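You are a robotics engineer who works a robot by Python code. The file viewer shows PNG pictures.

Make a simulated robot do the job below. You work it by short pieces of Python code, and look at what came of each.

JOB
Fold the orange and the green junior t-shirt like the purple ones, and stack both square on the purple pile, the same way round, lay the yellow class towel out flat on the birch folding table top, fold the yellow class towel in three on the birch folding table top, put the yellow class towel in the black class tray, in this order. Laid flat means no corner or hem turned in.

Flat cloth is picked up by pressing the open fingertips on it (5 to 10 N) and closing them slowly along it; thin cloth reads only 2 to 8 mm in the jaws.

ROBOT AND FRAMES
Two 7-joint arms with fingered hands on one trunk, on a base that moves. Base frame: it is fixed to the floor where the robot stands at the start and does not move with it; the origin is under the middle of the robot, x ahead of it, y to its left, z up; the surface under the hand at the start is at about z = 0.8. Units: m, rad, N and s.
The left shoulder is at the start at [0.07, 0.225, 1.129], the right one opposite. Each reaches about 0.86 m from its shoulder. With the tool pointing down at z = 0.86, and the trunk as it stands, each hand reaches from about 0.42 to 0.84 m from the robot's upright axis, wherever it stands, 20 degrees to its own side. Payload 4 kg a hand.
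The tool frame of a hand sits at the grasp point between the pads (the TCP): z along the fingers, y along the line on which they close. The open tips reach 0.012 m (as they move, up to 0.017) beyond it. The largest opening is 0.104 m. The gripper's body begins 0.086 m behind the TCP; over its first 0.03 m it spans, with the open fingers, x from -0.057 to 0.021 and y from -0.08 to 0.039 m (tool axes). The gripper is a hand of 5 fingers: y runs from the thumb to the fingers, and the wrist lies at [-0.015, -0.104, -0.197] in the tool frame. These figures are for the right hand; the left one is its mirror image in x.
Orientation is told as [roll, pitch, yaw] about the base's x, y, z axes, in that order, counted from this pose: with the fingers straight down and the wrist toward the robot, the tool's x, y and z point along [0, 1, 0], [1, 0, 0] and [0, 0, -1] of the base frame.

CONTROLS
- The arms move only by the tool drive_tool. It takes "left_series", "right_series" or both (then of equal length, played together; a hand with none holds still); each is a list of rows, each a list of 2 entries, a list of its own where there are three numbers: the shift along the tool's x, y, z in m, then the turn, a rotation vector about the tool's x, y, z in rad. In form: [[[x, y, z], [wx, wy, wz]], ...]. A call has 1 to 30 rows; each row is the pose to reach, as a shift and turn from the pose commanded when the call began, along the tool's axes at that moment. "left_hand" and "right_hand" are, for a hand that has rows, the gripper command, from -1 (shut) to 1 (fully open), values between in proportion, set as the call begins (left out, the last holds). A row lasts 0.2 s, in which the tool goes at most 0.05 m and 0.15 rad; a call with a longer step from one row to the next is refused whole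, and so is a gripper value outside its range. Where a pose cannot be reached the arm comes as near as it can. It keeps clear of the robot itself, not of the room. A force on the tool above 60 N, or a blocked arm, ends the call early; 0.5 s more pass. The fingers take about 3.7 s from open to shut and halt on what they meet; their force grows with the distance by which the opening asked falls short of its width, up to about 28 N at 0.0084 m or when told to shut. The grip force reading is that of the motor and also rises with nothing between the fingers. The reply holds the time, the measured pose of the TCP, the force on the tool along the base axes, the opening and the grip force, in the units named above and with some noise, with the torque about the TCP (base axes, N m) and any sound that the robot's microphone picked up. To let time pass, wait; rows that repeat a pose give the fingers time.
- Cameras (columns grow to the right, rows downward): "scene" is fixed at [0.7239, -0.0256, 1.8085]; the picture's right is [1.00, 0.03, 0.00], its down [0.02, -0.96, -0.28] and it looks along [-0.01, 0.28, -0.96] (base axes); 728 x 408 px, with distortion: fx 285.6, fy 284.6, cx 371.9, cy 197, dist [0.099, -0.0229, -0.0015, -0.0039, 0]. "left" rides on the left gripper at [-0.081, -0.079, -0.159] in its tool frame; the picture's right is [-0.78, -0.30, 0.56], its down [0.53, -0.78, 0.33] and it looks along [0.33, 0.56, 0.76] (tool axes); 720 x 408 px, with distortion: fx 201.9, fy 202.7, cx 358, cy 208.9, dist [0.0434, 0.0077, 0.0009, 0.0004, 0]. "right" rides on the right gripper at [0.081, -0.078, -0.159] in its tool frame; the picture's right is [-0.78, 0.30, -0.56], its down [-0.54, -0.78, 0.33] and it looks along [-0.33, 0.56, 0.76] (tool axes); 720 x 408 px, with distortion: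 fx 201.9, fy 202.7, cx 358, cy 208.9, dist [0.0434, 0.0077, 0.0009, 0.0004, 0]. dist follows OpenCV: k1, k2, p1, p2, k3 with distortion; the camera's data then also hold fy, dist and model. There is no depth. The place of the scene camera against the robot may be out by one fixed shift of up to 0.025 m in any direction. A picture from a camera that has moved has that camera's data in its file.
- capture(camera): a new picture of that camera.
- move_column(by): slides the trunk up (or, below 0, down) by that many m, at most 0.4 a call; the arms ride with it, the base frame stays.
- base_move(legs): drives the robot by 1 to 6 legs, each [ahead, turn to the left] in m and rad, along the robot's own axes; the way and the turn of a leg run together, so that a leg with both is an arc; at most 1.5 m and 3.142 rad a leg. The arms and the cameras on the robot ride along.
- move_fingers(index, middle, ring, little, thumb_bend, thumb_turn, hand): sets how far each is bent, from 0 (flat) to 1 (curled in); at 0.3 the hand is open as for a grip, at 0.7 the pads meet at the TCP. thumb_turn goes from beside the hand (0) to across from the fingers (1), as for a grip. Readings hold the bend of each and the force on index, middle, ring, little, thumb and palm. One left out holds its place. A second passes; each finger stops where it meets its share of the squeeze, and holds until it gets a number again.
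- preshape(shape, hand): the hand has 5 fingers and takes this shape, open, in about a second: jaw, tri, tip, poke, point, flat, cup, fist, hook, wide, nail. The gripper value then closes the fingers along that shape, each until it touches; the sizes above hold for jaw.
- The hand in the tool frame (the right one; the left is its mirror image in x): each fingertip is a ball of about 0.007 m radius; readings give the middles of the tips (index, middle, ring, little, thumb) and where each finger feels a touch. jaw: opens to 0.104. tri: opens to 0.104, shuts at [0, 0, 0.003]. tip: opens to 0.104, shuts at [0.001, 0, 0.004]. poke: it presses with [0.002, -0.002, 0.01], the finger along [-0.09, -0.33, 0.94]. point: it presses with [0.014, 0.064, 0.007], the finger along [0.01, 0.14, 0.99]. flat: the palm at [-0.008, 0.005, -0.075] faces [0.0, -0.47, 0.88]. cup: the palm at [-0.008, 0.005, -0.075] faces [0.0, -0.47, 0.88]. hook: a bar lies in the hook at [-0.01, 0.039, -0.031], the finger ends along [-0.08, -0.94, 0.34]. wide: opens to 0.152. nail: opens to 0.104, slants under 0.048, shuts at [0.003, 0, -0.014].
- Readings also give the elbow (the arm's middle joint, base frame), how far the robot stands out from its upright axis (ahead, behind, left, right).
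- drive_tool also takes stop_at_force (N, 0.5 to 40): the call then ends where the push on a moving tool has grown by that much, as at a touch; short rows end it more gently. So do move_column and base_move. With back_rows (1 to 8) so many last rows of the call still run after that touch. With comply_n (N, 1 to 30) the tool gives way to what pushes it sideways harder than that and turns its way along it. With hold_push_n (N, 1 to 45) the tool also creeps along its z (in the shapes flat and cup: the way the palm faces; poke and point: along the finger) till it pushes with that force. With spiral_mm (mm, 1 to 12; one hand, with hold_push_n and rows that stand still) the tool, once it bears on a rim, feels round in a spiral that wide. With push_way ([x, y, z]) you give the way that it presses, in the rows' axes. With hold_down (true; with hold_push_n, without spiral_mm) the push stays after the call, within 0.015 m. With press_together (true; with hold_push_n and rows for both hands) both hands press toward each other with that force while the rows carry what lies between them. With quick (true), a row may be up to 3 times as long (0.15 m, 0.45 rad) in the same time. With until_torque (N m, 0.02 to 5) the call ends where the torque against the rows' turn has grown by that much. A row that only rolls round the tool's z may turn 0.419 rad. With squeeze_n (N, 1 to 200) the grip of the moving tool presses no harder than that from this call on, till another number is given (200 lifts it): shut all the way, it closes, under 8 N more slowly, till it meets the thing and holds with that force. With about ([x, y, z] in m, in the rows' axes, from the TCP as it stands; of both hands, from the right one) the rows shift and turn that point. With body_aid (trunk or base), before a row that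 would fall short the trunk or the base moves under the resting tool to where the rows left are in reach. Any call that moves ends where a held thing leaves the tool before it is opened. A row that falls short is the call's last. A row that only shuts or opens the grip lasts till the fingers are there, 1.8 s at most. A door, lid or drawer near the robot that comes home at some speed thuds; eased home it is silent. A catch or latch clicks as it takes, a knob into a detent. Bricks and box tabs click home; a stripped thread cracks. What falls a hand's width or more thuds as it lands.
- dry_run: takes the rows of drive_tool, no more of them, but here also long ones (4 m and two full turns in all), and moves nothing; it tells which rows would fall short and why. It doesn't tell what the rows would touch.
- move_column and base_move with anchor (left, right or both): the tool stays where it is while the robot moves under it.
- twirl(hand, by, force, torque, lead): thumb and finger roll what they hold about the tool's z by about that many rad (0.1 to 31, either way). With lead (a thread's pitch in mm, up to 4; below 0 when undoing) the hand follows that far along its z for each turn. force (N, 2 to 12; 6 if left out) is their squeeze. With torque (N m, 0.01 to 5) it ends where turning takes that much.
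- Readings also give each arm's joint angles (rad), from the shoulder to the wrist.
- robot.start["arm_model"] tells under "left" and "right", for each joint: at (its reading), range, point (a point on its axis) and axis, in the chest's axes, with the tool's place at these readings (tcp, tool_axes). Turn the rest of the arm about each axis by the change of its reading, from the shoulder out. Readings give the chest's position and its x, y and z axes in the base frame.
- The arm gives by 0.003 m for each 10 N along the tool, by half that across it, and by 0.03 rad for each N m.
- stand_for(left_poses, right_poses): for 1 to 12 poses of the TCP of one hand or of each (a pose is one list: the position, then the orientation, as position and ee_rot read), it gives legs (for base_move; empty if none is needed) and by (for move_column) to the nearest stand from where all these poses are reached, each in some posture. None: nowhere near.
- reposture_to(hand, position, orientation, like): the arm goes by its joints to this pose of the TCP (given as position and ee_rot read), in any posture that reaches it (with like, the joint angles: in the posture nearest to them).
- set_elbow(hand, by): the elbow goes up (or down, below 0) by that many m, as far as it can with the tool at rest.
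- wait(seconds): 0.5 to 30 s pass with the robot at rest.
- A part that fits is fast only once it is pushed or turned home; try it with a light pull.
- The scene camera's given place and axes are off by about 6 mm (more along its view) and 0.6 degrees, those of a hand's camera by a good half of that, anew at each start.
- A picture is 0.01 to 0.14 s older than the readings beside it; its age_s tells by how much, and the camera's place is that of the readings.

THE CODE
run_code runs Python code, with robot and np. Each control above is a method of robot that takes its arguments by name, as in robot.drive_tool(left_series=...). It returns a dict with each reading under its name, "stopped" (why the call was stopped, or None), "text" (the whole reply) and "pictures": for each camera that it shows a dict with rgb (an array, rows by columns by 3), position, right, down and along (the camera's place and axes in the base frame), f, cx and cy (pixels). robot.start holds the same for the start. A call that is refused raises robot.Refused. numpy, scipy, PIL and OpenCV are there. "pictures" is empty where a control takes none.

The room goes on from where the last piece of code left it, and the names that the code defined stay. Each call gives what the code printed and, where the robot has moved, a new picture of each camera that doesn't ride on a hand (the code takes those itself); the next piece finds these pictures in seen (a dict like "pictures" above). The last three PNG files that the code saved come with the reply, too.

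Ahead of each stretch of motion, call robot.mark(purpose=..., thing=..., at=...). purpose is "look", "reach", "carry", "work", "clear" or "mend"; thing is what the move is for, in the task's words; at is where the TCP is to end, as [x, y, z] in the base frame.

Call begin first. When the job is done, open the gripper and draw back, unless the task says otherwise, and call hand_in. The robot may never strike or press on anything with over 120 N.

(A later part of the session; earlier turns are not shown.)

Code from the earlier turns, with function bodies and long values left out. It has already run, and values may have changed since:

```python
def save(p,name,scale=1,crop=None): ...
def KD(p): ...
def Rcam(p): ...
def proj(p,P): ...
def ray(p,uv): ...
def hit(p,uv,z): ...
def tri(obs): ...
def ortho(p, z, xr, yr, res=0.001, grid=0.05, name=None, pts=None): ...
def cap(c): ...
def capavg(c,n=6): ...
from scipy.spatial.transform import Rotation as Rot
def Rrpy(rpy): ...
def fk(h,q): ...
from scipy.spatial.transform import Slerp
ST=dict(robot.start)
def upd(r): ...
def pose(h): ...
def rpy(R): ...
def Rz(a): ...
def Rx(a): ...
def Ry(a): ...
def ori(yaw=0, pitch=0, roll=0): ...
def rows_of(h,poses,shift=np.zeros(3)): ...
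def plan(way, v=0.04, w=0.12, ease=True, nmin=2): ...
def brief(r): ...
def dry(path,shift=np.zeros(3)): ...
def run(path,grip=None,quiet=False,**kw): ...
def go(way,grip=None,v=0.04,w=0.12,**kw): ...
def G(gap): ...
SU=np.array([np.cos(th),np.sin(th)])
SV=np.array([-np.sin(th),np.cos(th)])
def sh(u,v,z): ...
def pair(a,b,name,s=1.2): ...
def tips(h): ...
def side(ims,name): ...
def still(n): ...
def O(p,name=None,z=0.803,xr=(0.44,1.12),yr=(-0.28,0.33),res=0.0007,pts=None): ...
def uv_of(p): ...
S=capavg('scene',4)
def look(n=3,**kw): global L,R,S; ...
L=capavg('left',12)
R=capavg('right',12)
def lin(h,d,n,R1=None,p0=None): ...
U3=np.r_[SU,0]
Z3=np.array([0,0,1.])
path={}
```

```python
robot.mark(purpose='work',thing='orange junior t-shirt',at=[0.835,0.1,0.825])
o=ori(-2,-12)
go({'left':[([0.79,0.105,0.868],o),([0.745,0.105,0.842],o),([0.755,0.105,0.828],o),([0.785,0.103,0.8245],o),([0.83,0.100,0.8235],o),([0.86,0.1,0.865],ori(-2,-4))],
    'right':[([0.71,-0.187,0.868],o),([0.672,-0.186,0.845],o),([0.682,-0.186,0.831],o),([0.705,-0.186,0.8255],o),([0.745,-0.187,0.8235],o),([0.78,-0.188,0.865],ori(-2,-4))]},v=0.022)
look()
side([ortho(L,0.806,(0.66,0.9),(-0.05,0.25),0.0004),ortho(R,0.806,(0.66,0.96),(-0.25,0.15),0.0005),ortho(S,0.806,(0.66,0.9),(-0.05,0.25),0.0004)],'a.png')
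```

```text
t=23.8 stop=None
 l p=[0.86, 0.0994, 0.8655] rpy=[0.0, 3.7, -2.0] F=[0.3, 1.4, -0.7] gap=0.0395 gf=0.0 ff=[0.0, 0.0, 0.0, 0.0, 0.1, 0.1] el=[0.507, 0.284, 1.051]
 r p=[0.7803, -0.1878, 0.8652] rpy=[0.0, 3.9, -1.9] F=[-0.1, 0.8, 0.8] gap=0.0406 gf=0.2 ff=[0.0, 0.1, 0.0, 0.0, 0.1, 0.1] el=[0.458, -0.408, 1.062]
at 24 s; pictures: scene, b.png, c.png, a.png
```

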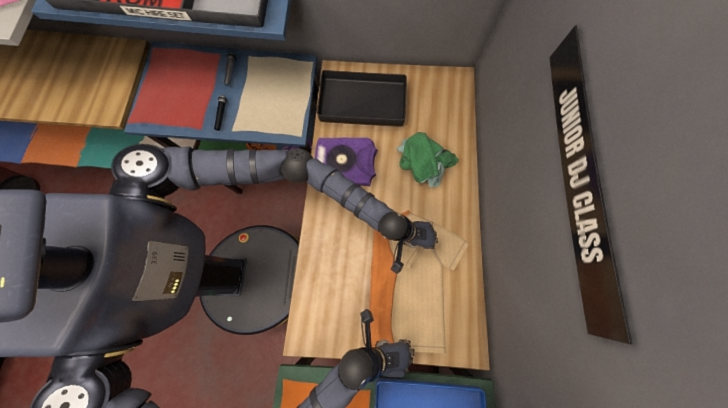

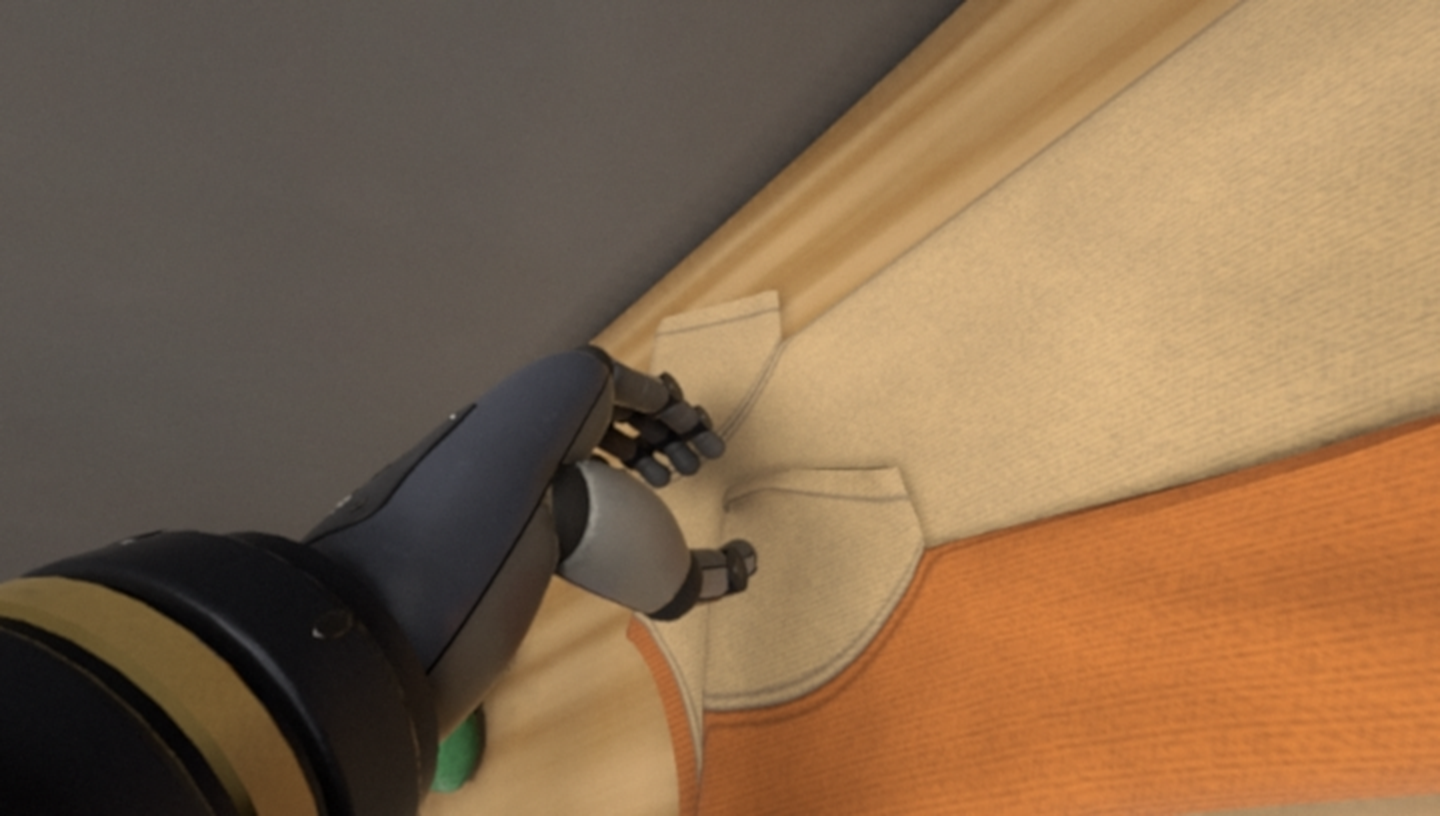

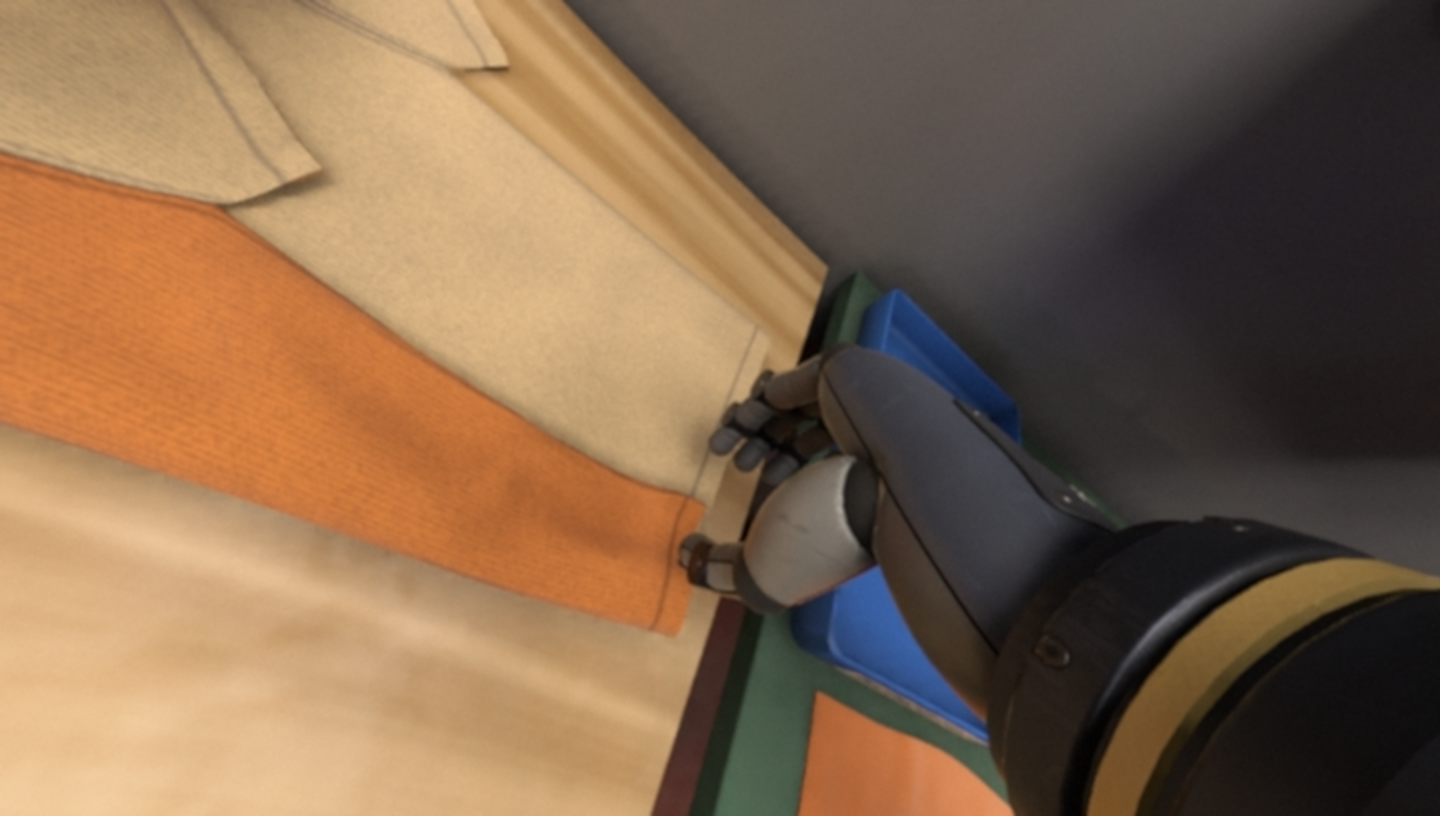

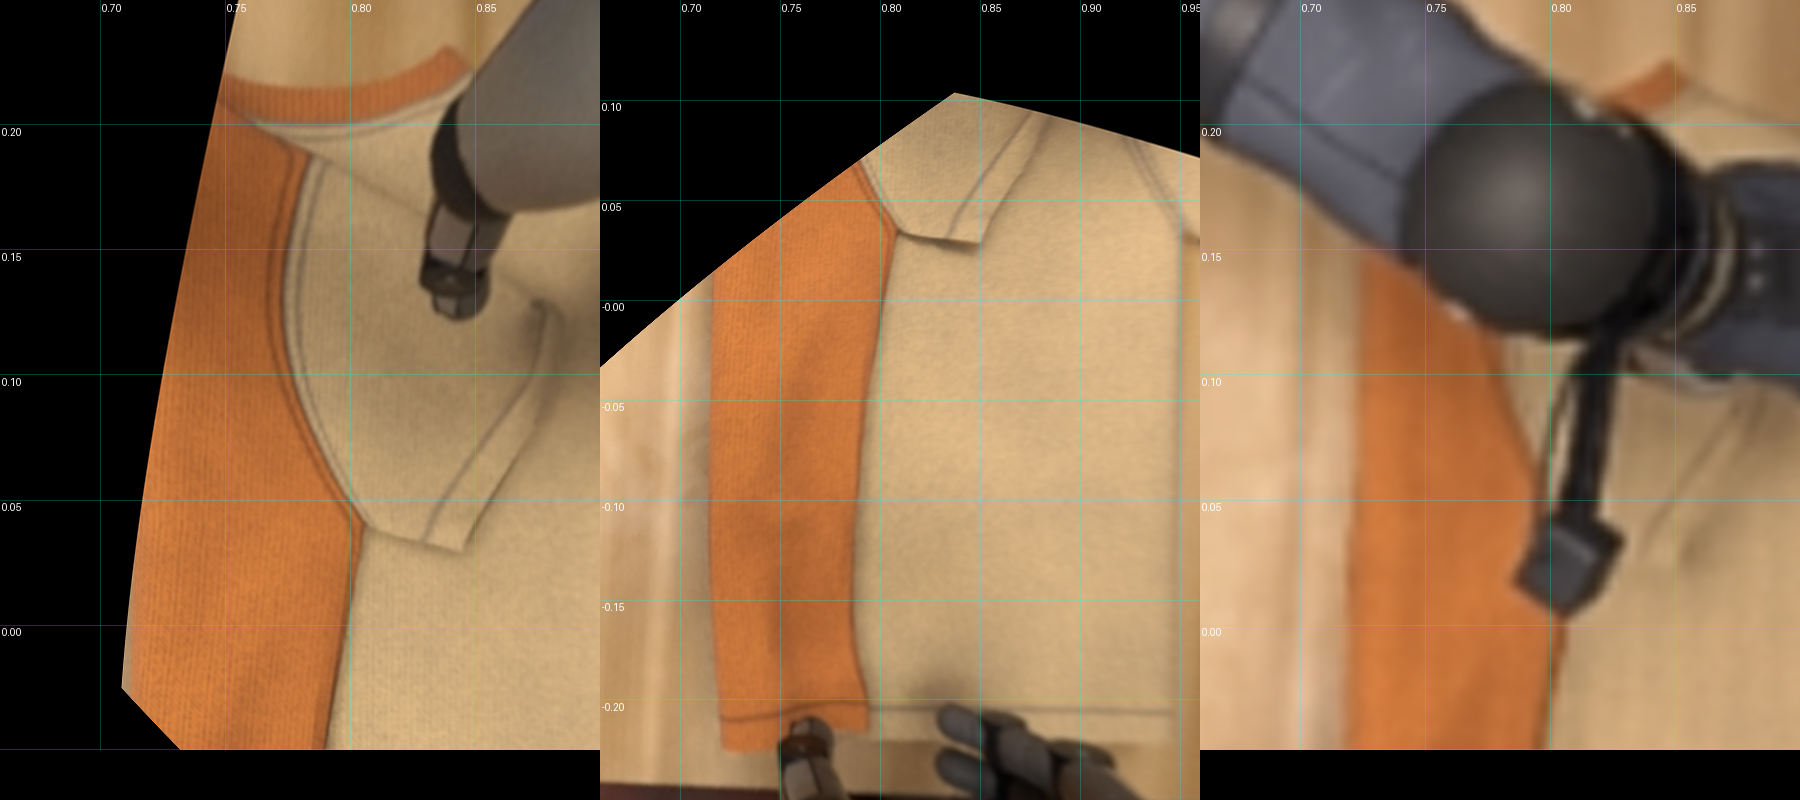

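```python
robot.mark(purpose='mend',thing='orange junior t-shirt',at=[0.675,0.12,0.822])
o=ori(-2,-12)
go({'left':[([0.75,0.115,0.862],o),([0.718,0.12,0.842],o),([0.713,0.12,0.8215],o)],
    'right':[([0.73,-0.17,0.862],o),([0.712,-0.165,0.842],o),([0.708,-0.165,0.8215],o)]},v=0.03)
go({'left':[([0.673,0.124,0.8215],o)],'right':[([0.668,-0.167,0.8215],o)]},v=0.012)
look()
side([ortho(L,0.806,(0.62,0.96),(-0.15,0.25),0.0005),ortho(R,0.806,(0.62,0.96),(-0.25,0.15),0.0005),ortho(S,0.806,(0.62,0.98),(-0.25,0.25),0.000625)],'a.png')
```

```text
t=25.9 stop=None
 l p=[0.7129, 0.1197, 0.8215] rpy=[0.1, 11.9, -1.8] F=[2.0, 1.2, 0.1] gap=0.0395 gf=0.1 ff=[0.1, 0.0, 0.0, 0.1, 0.1, 0.0] el=[0.46, 0.379, 1.013]
 r p=[0.7086, -0.1649, 0.8218] rpy=[-0.4, 11.6, -2.1] F=[-1.4, 1.0, 1.6] gap=0.0406 gf=0.0 ff=[0.0, 0.0, 0.1, 0.0, 0.0, 0.0] el=[0.448, -0.416, 1.045]
t=27.5 stop=None
 l p=[0.673, 0.1239, 0.8218] rpy=[0.1, 11.9, -1.8] F=[1.4, 1.7, -0.3] gap=0.0395 gf=0.1 ff=[0.0, 0.0, 0.1, 0.1, 0.0, 0.0] el=[0.444, 0.4, 1.008]
 r p=[0.6674, -0.1666, 0.8212] rpy=[0.1, 12.0, -2.0] F=[1.8, 0.0, 0.1] gap=0.0403 gf=0.0 ff=[0.1, 0.0, 0.0, 0.0, 0.0, 0.1] el=[0.431, -0.436, 1.043]
at 27 s; pictures: scene, b.png, c.png, a.png
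```

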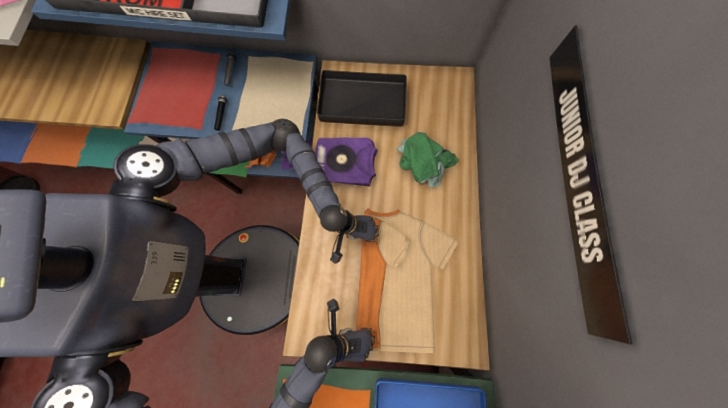

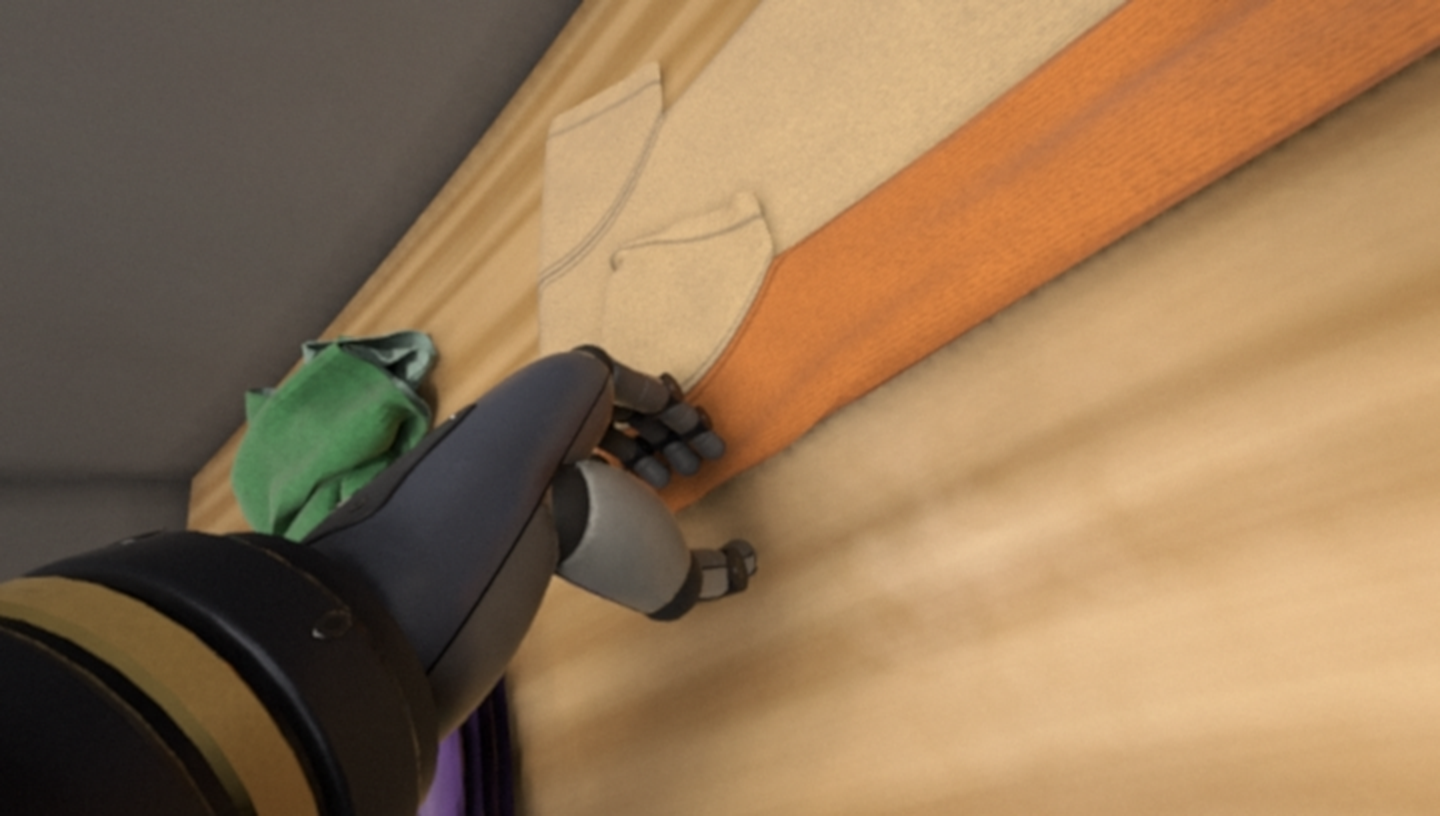

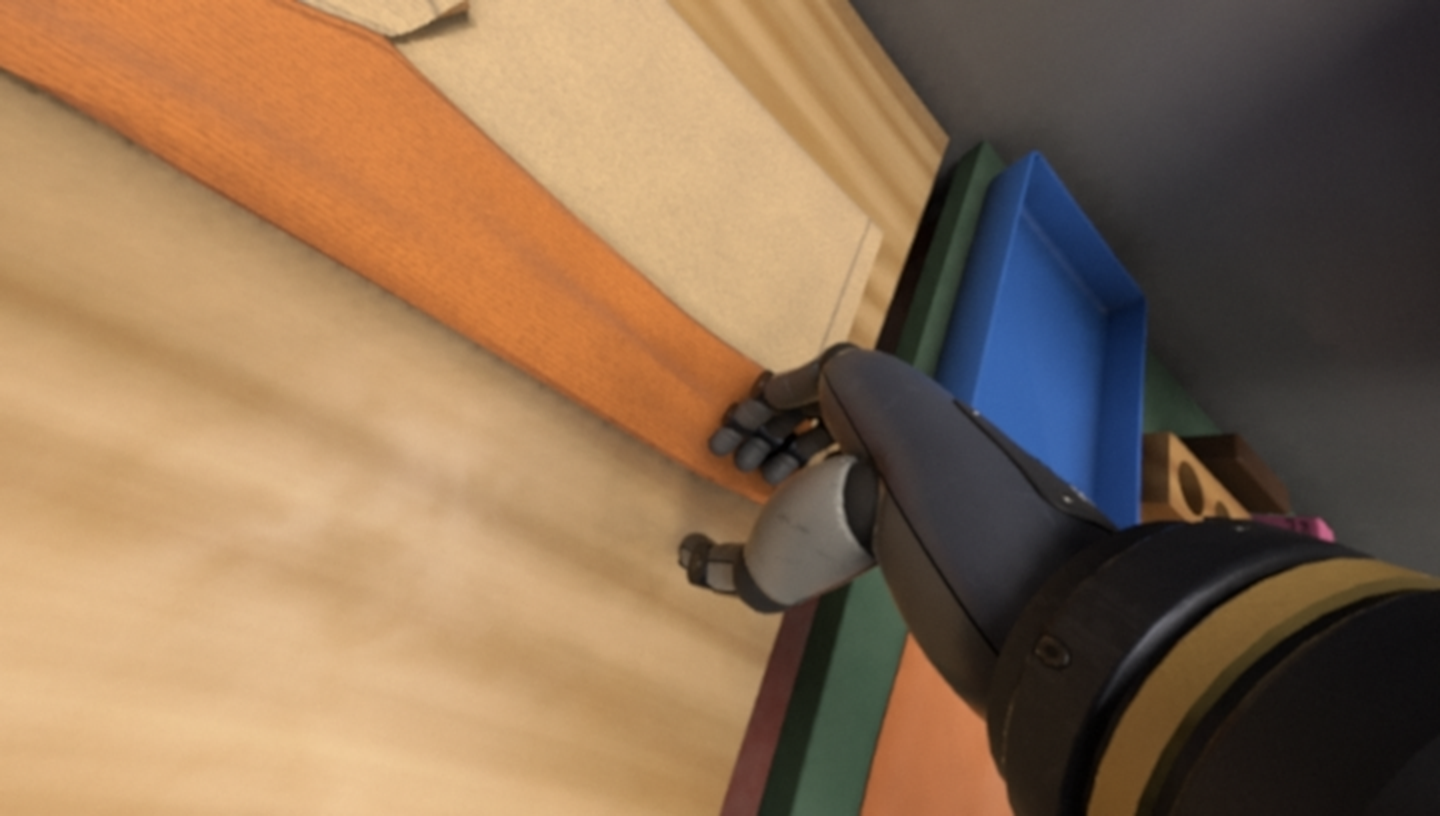

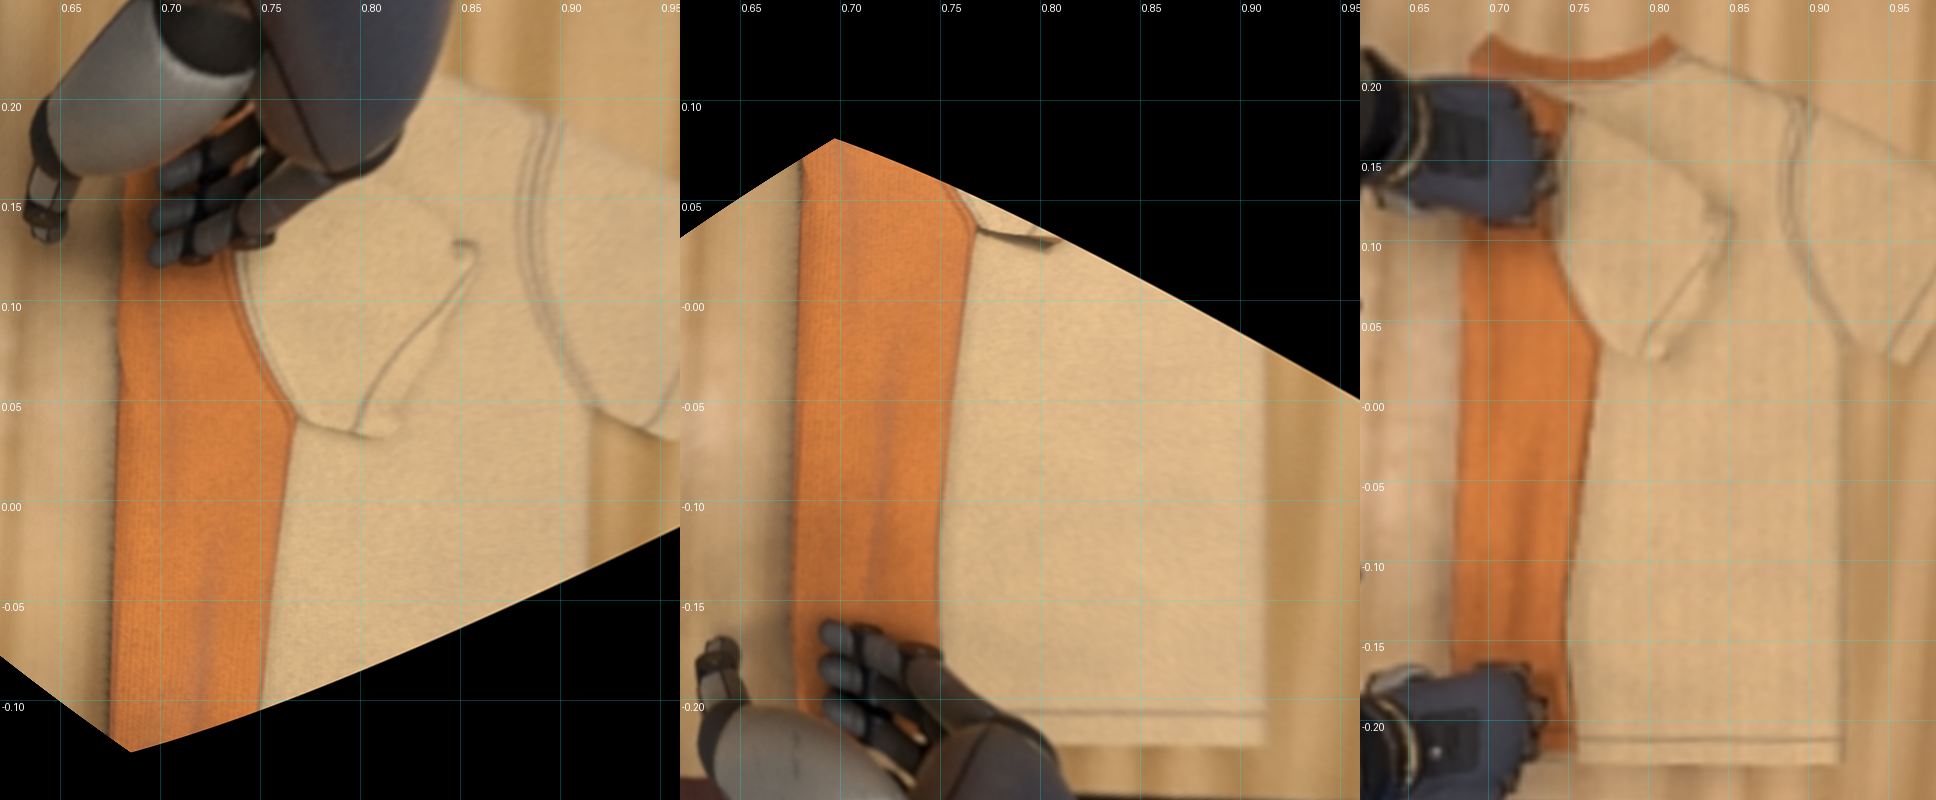

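```python
robot.mark(purpose='mend',thing='orange junior t-shirt',at=[0.728,0.17,0.813])
go({'left':[([0.683,0.13,0.845],ori(4,-9)),([0.735,0.165,0.845],ori(32)),([0.744,0.170,0.821],ori(35))],
    'right':[([0.678,-0.167,0.845],ori(-2,-9)),([0.74,-0.165,0.845],ori(-2)),([0.748,-0.165,0.821],ori(-2))]},{'left':G(0.072),'right':G(0.072)},v=0.03)
r=upd(robot.drive_tool(left_series=still(3),right_series=still(3),hold_push_n=4));brief(r)
print(tips('left'),tips('right'))
a=lin('left',[-0.0175,0,0],6,ori(26));b=lin('right',[-0.016,0,0],6)
run({'left':a+a[-1:],'right':b+b[-1:]},{'left':1,'right':1},hold_push_n=4)
look()
side([ortho(L,0.806,(0.62,0.96),(-0.15,0.25),0.0005),ortho(R,0.806,(0.62,0.96),(-0.25,0.15),0.0005),ortho(S,0.806,(0.62,0.98),(-0.25,0.25),0.000625)],'a.png')
```

```text
t=29.7 stop=None
 l p=[0.7441, 0.1697, 0.8199] rpy=[-0.1, 0.4, 34.8] F=[0.9, 0.5, 0.2] gap=0.0720 gf=0.1 ff=[0.0, 0.0, 0.0, 0.0, 0.0, 0.1] el=[0.46, 0.368, 1.001]
 r p=[0.7477, -0.1653, 0.8197] rpy=[0.3, 0.5, -1.9] F=[-0.5, 0.4, 1.3] gap=0.0710 gf=0.0 ff=[0.0, 0.1, 0.0, 0.0, 0.0, 0.0] el=[0.445, -0.416, 1.037]
t=30.7 stop=None
 l p=[0.7433, 0.1694, 0.8152] rpy=[-0.1, 0.4, 34.7] F=[0.7, 0.9, 0.4] gap=0.0720 gf=0.0 ff=[0.1, 0.1, 0.0, 0.1, 0.1, 0.0] el=[0.4589, 0.368, 0.999]
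 r p=[0.748, -0.1657, 0.8174] rpy=[0.3, 0.4, -2.0] F=[-1.0, 0.5, -0.4] gap=0.0710 gf=0.0 ff=[0.0, 0.0, 0.0, 0.0, 0.1, 0.1] el=[0.445, -0.415, 1.036]
[[0.78198348 0.18901853 0.81071091]
 [0.77249321 0.20324823 0.8113746 ]
 [0.76353546 0.21639404 0.814942  ]
 [0.75530246 0.23018589 0.82760267]
 [0.70779252 0.14405669 0.81250648]] [[ 0.79076626 -0.16087364  0.81313345]
 [ 0.79136711 -0.178108    0.81363903]
 [ 0.79043431 -0.1940024   0.8170622 ]
 [ 0.78988848 -0.20935851  0.83018592]
 [ 0.70412424 -0.16375047  0.81510939]]
t=32.6 stop=None
 l p=[0.7268, 0.169, 0.8121] rpy=[-0.4, -0.4, 26.3] F=[1.7, 0.6, 4.3] gap=0.0946 gf=0.1 ff=[0.1, 0.0, 0.1, 0.1, 0.1, 0.0] el=[0.445, 0.39, 0.996]
 r p=[0.7326, -0.165, 0.8124] rpy=[0.3, -0.1, -2.0] F=[1.7, 1.0, 4.9] gap=0.1014 gf=0.2 ff=[0.0, 0.0, 0.1, 0.1, 0.1, 0.0] el=[0.439, -0.422, 1.033]
at 34 s; pictures: scene, b.png, c.png, a.png
```

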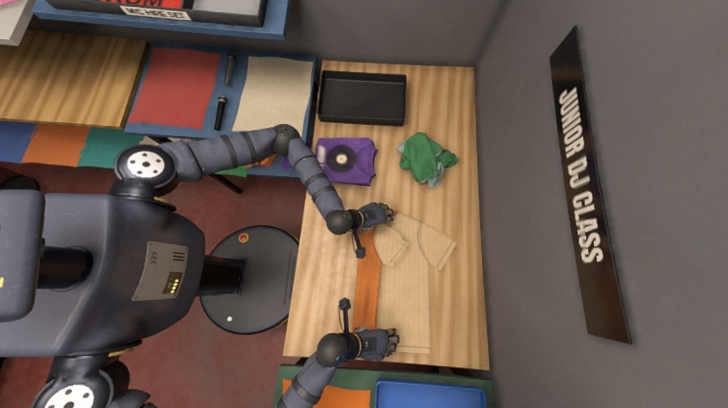

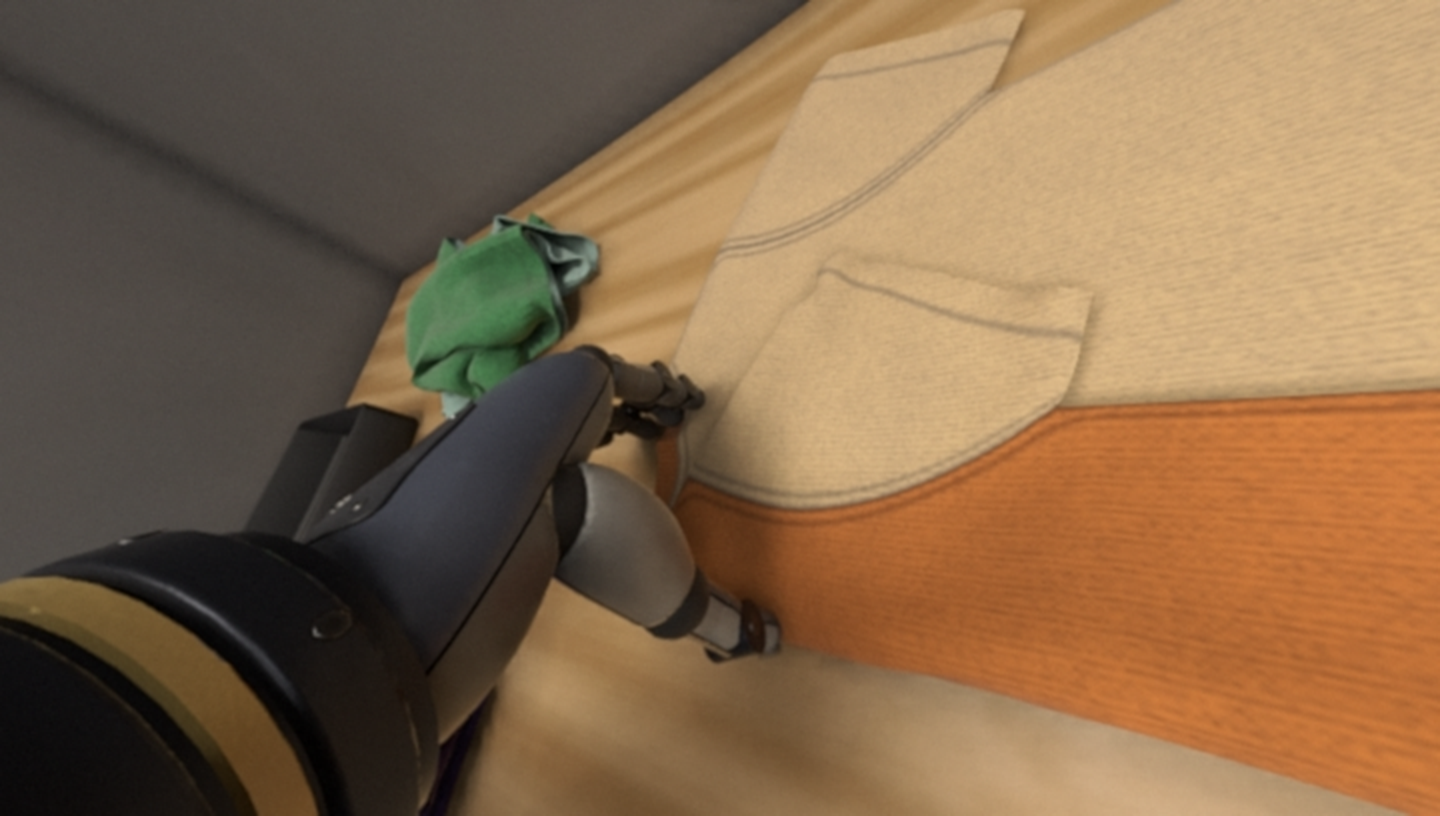

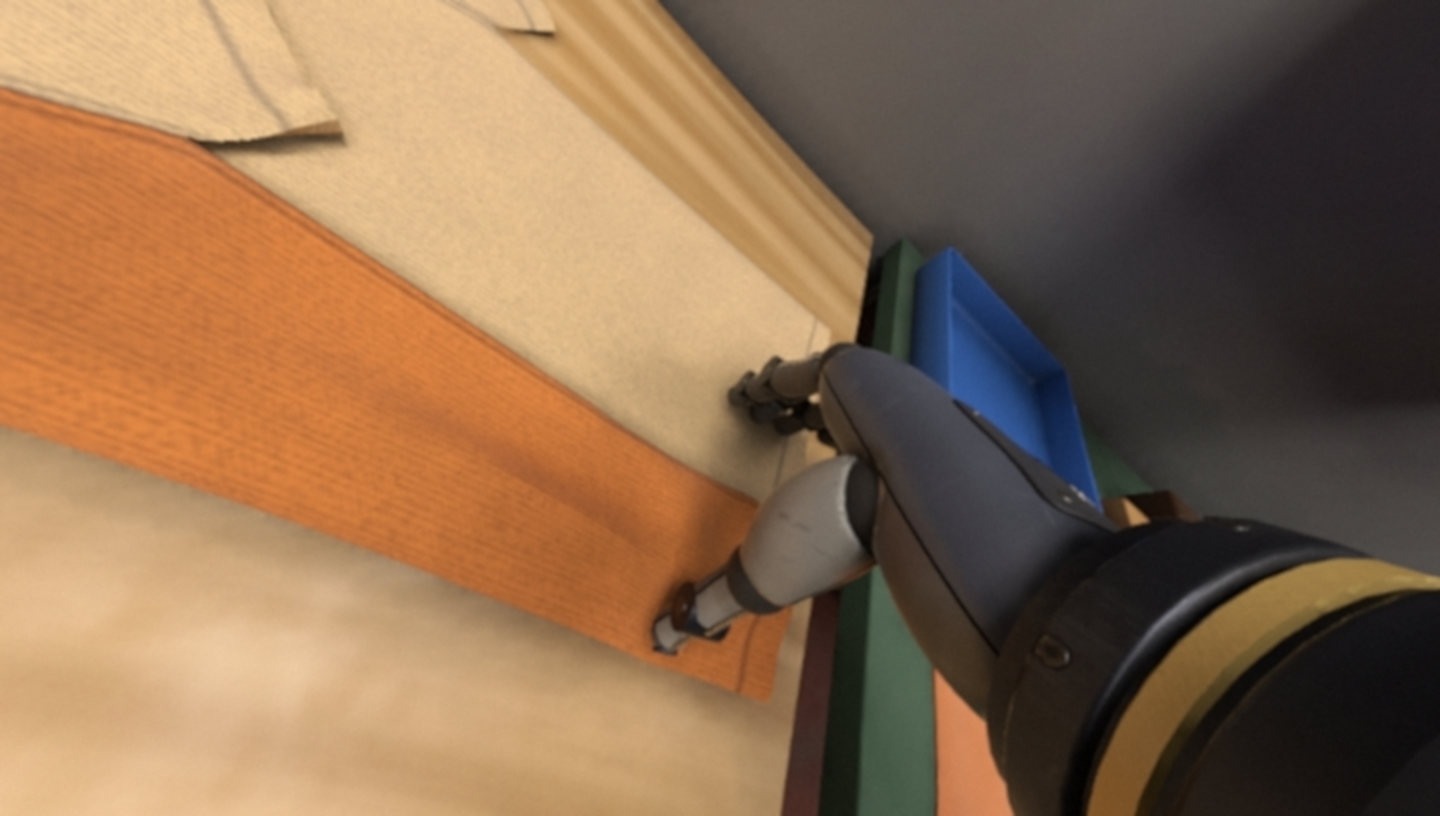

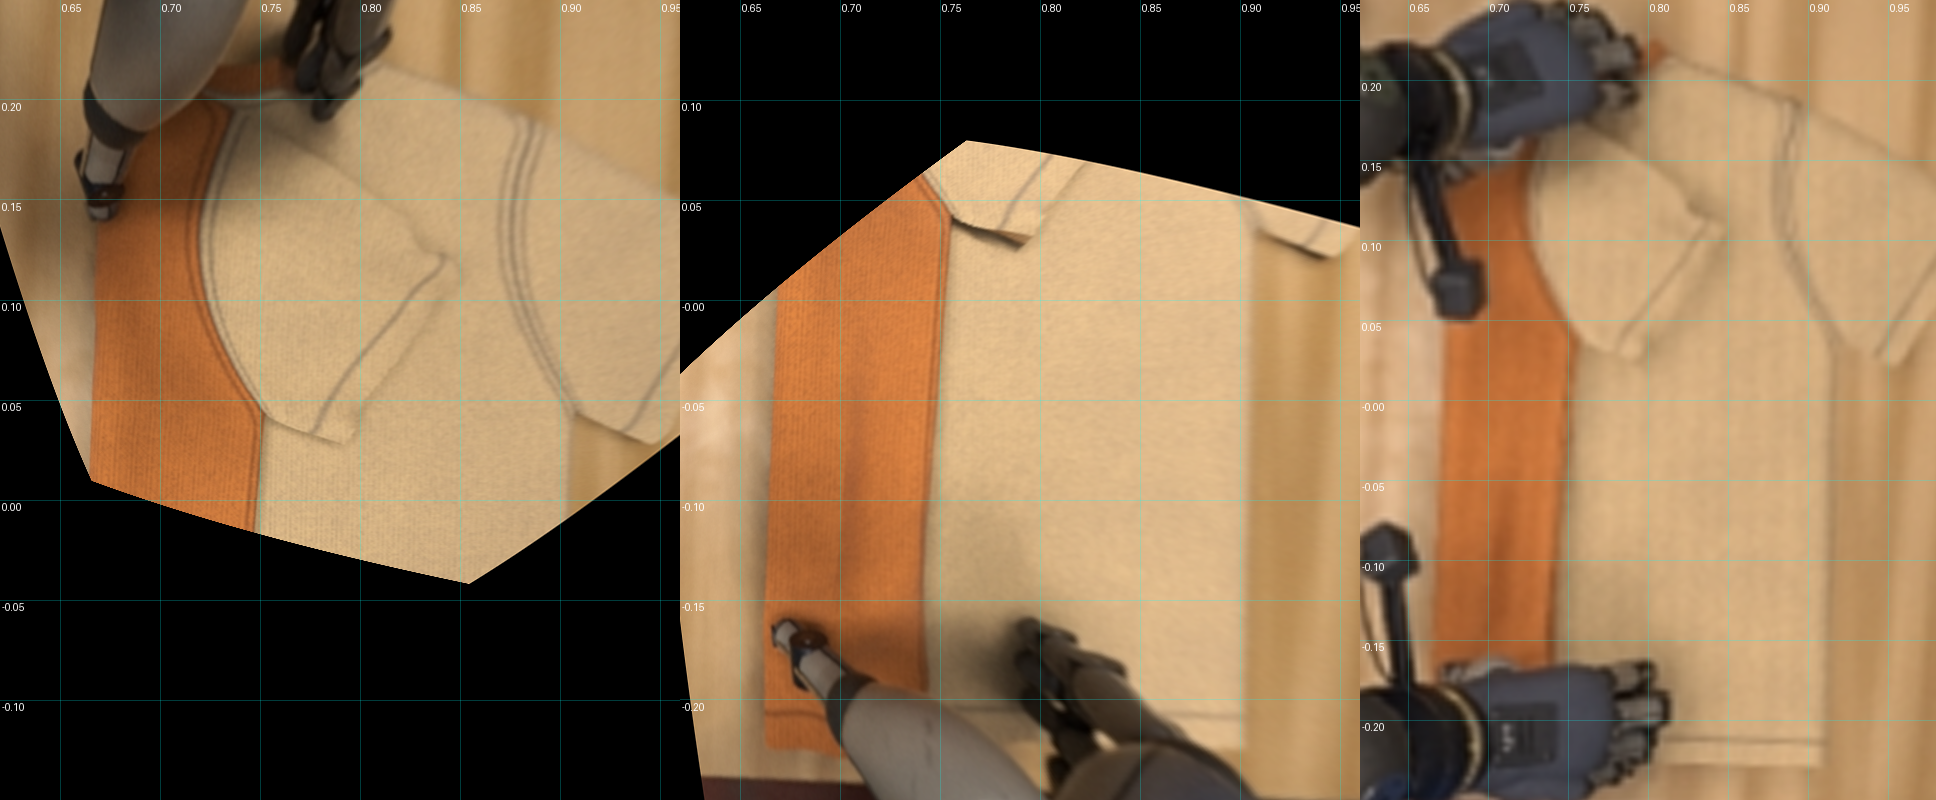

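```python
robot.mark(purpose='reach',thing='orange junior t-shirt',at=[0.975,0.1,0.83])
go({'left':[([0.728,0.168,0.84],ori(25)),([0.79,0.13,0.875],ori(5))],'right':[([0.733,-0.165,0.84],ori(-1)),([0.75,-0.18,0.875],ori(-1))]},quiet=True)
r=upd(robot.base_move(legs=[[0.10,0]]));print(r['robot x, y, heading'],r['stopped'])
S1=capavg('scene',4);L1=capavg('left',4);R1=capavg('right',4)
go({'left':[([0.972,0.10,0.84],ori(-1))],'right':[([0.882,-0.19,0.84],ori(-1))]},{'left':G(0.03),'right':G(0.03)})
look()
side([ortho(L,0.803,(0.8,1.05),(-0.05,0.25),0.0005,pts=tips('left')),ortho(R,0.803,(0.72,0.97),(-0.27,0.03),0.0005,pts=tips('right')),ortho(S1,0.803,(0.62,1.05),(-0.25,0.25),0.0008)],'a.png')
```

```text
[0.2234, 0.0008, -0.0] None
t=38.7 stop=None
 l p=[0.9721, 0.0997, 0.8392] rpy=[-0.1, 0.2, -0.8] F=[-0.8, 2.9, 1.2] gap=0.0328 gf=4.5 ff=[0.0, 0.0, 0.0, 0.0, 0.0, 0.0] el=[0.606, 0.282, 1.036]
 r p=[0.8826, -0.1901, 0.8395] rpy=[0.2, 0.0, -1.0] F=[-0.9, 0.6, 0.2] gap=0.0320 gf=4.8 ff=[0.0, 0.0, 0.0, 0.0, 0.1, 0.1] el=[0.551, -0.416, 1.049]
at 39 s; pictures: scene, b.png, c.png, a.png
```

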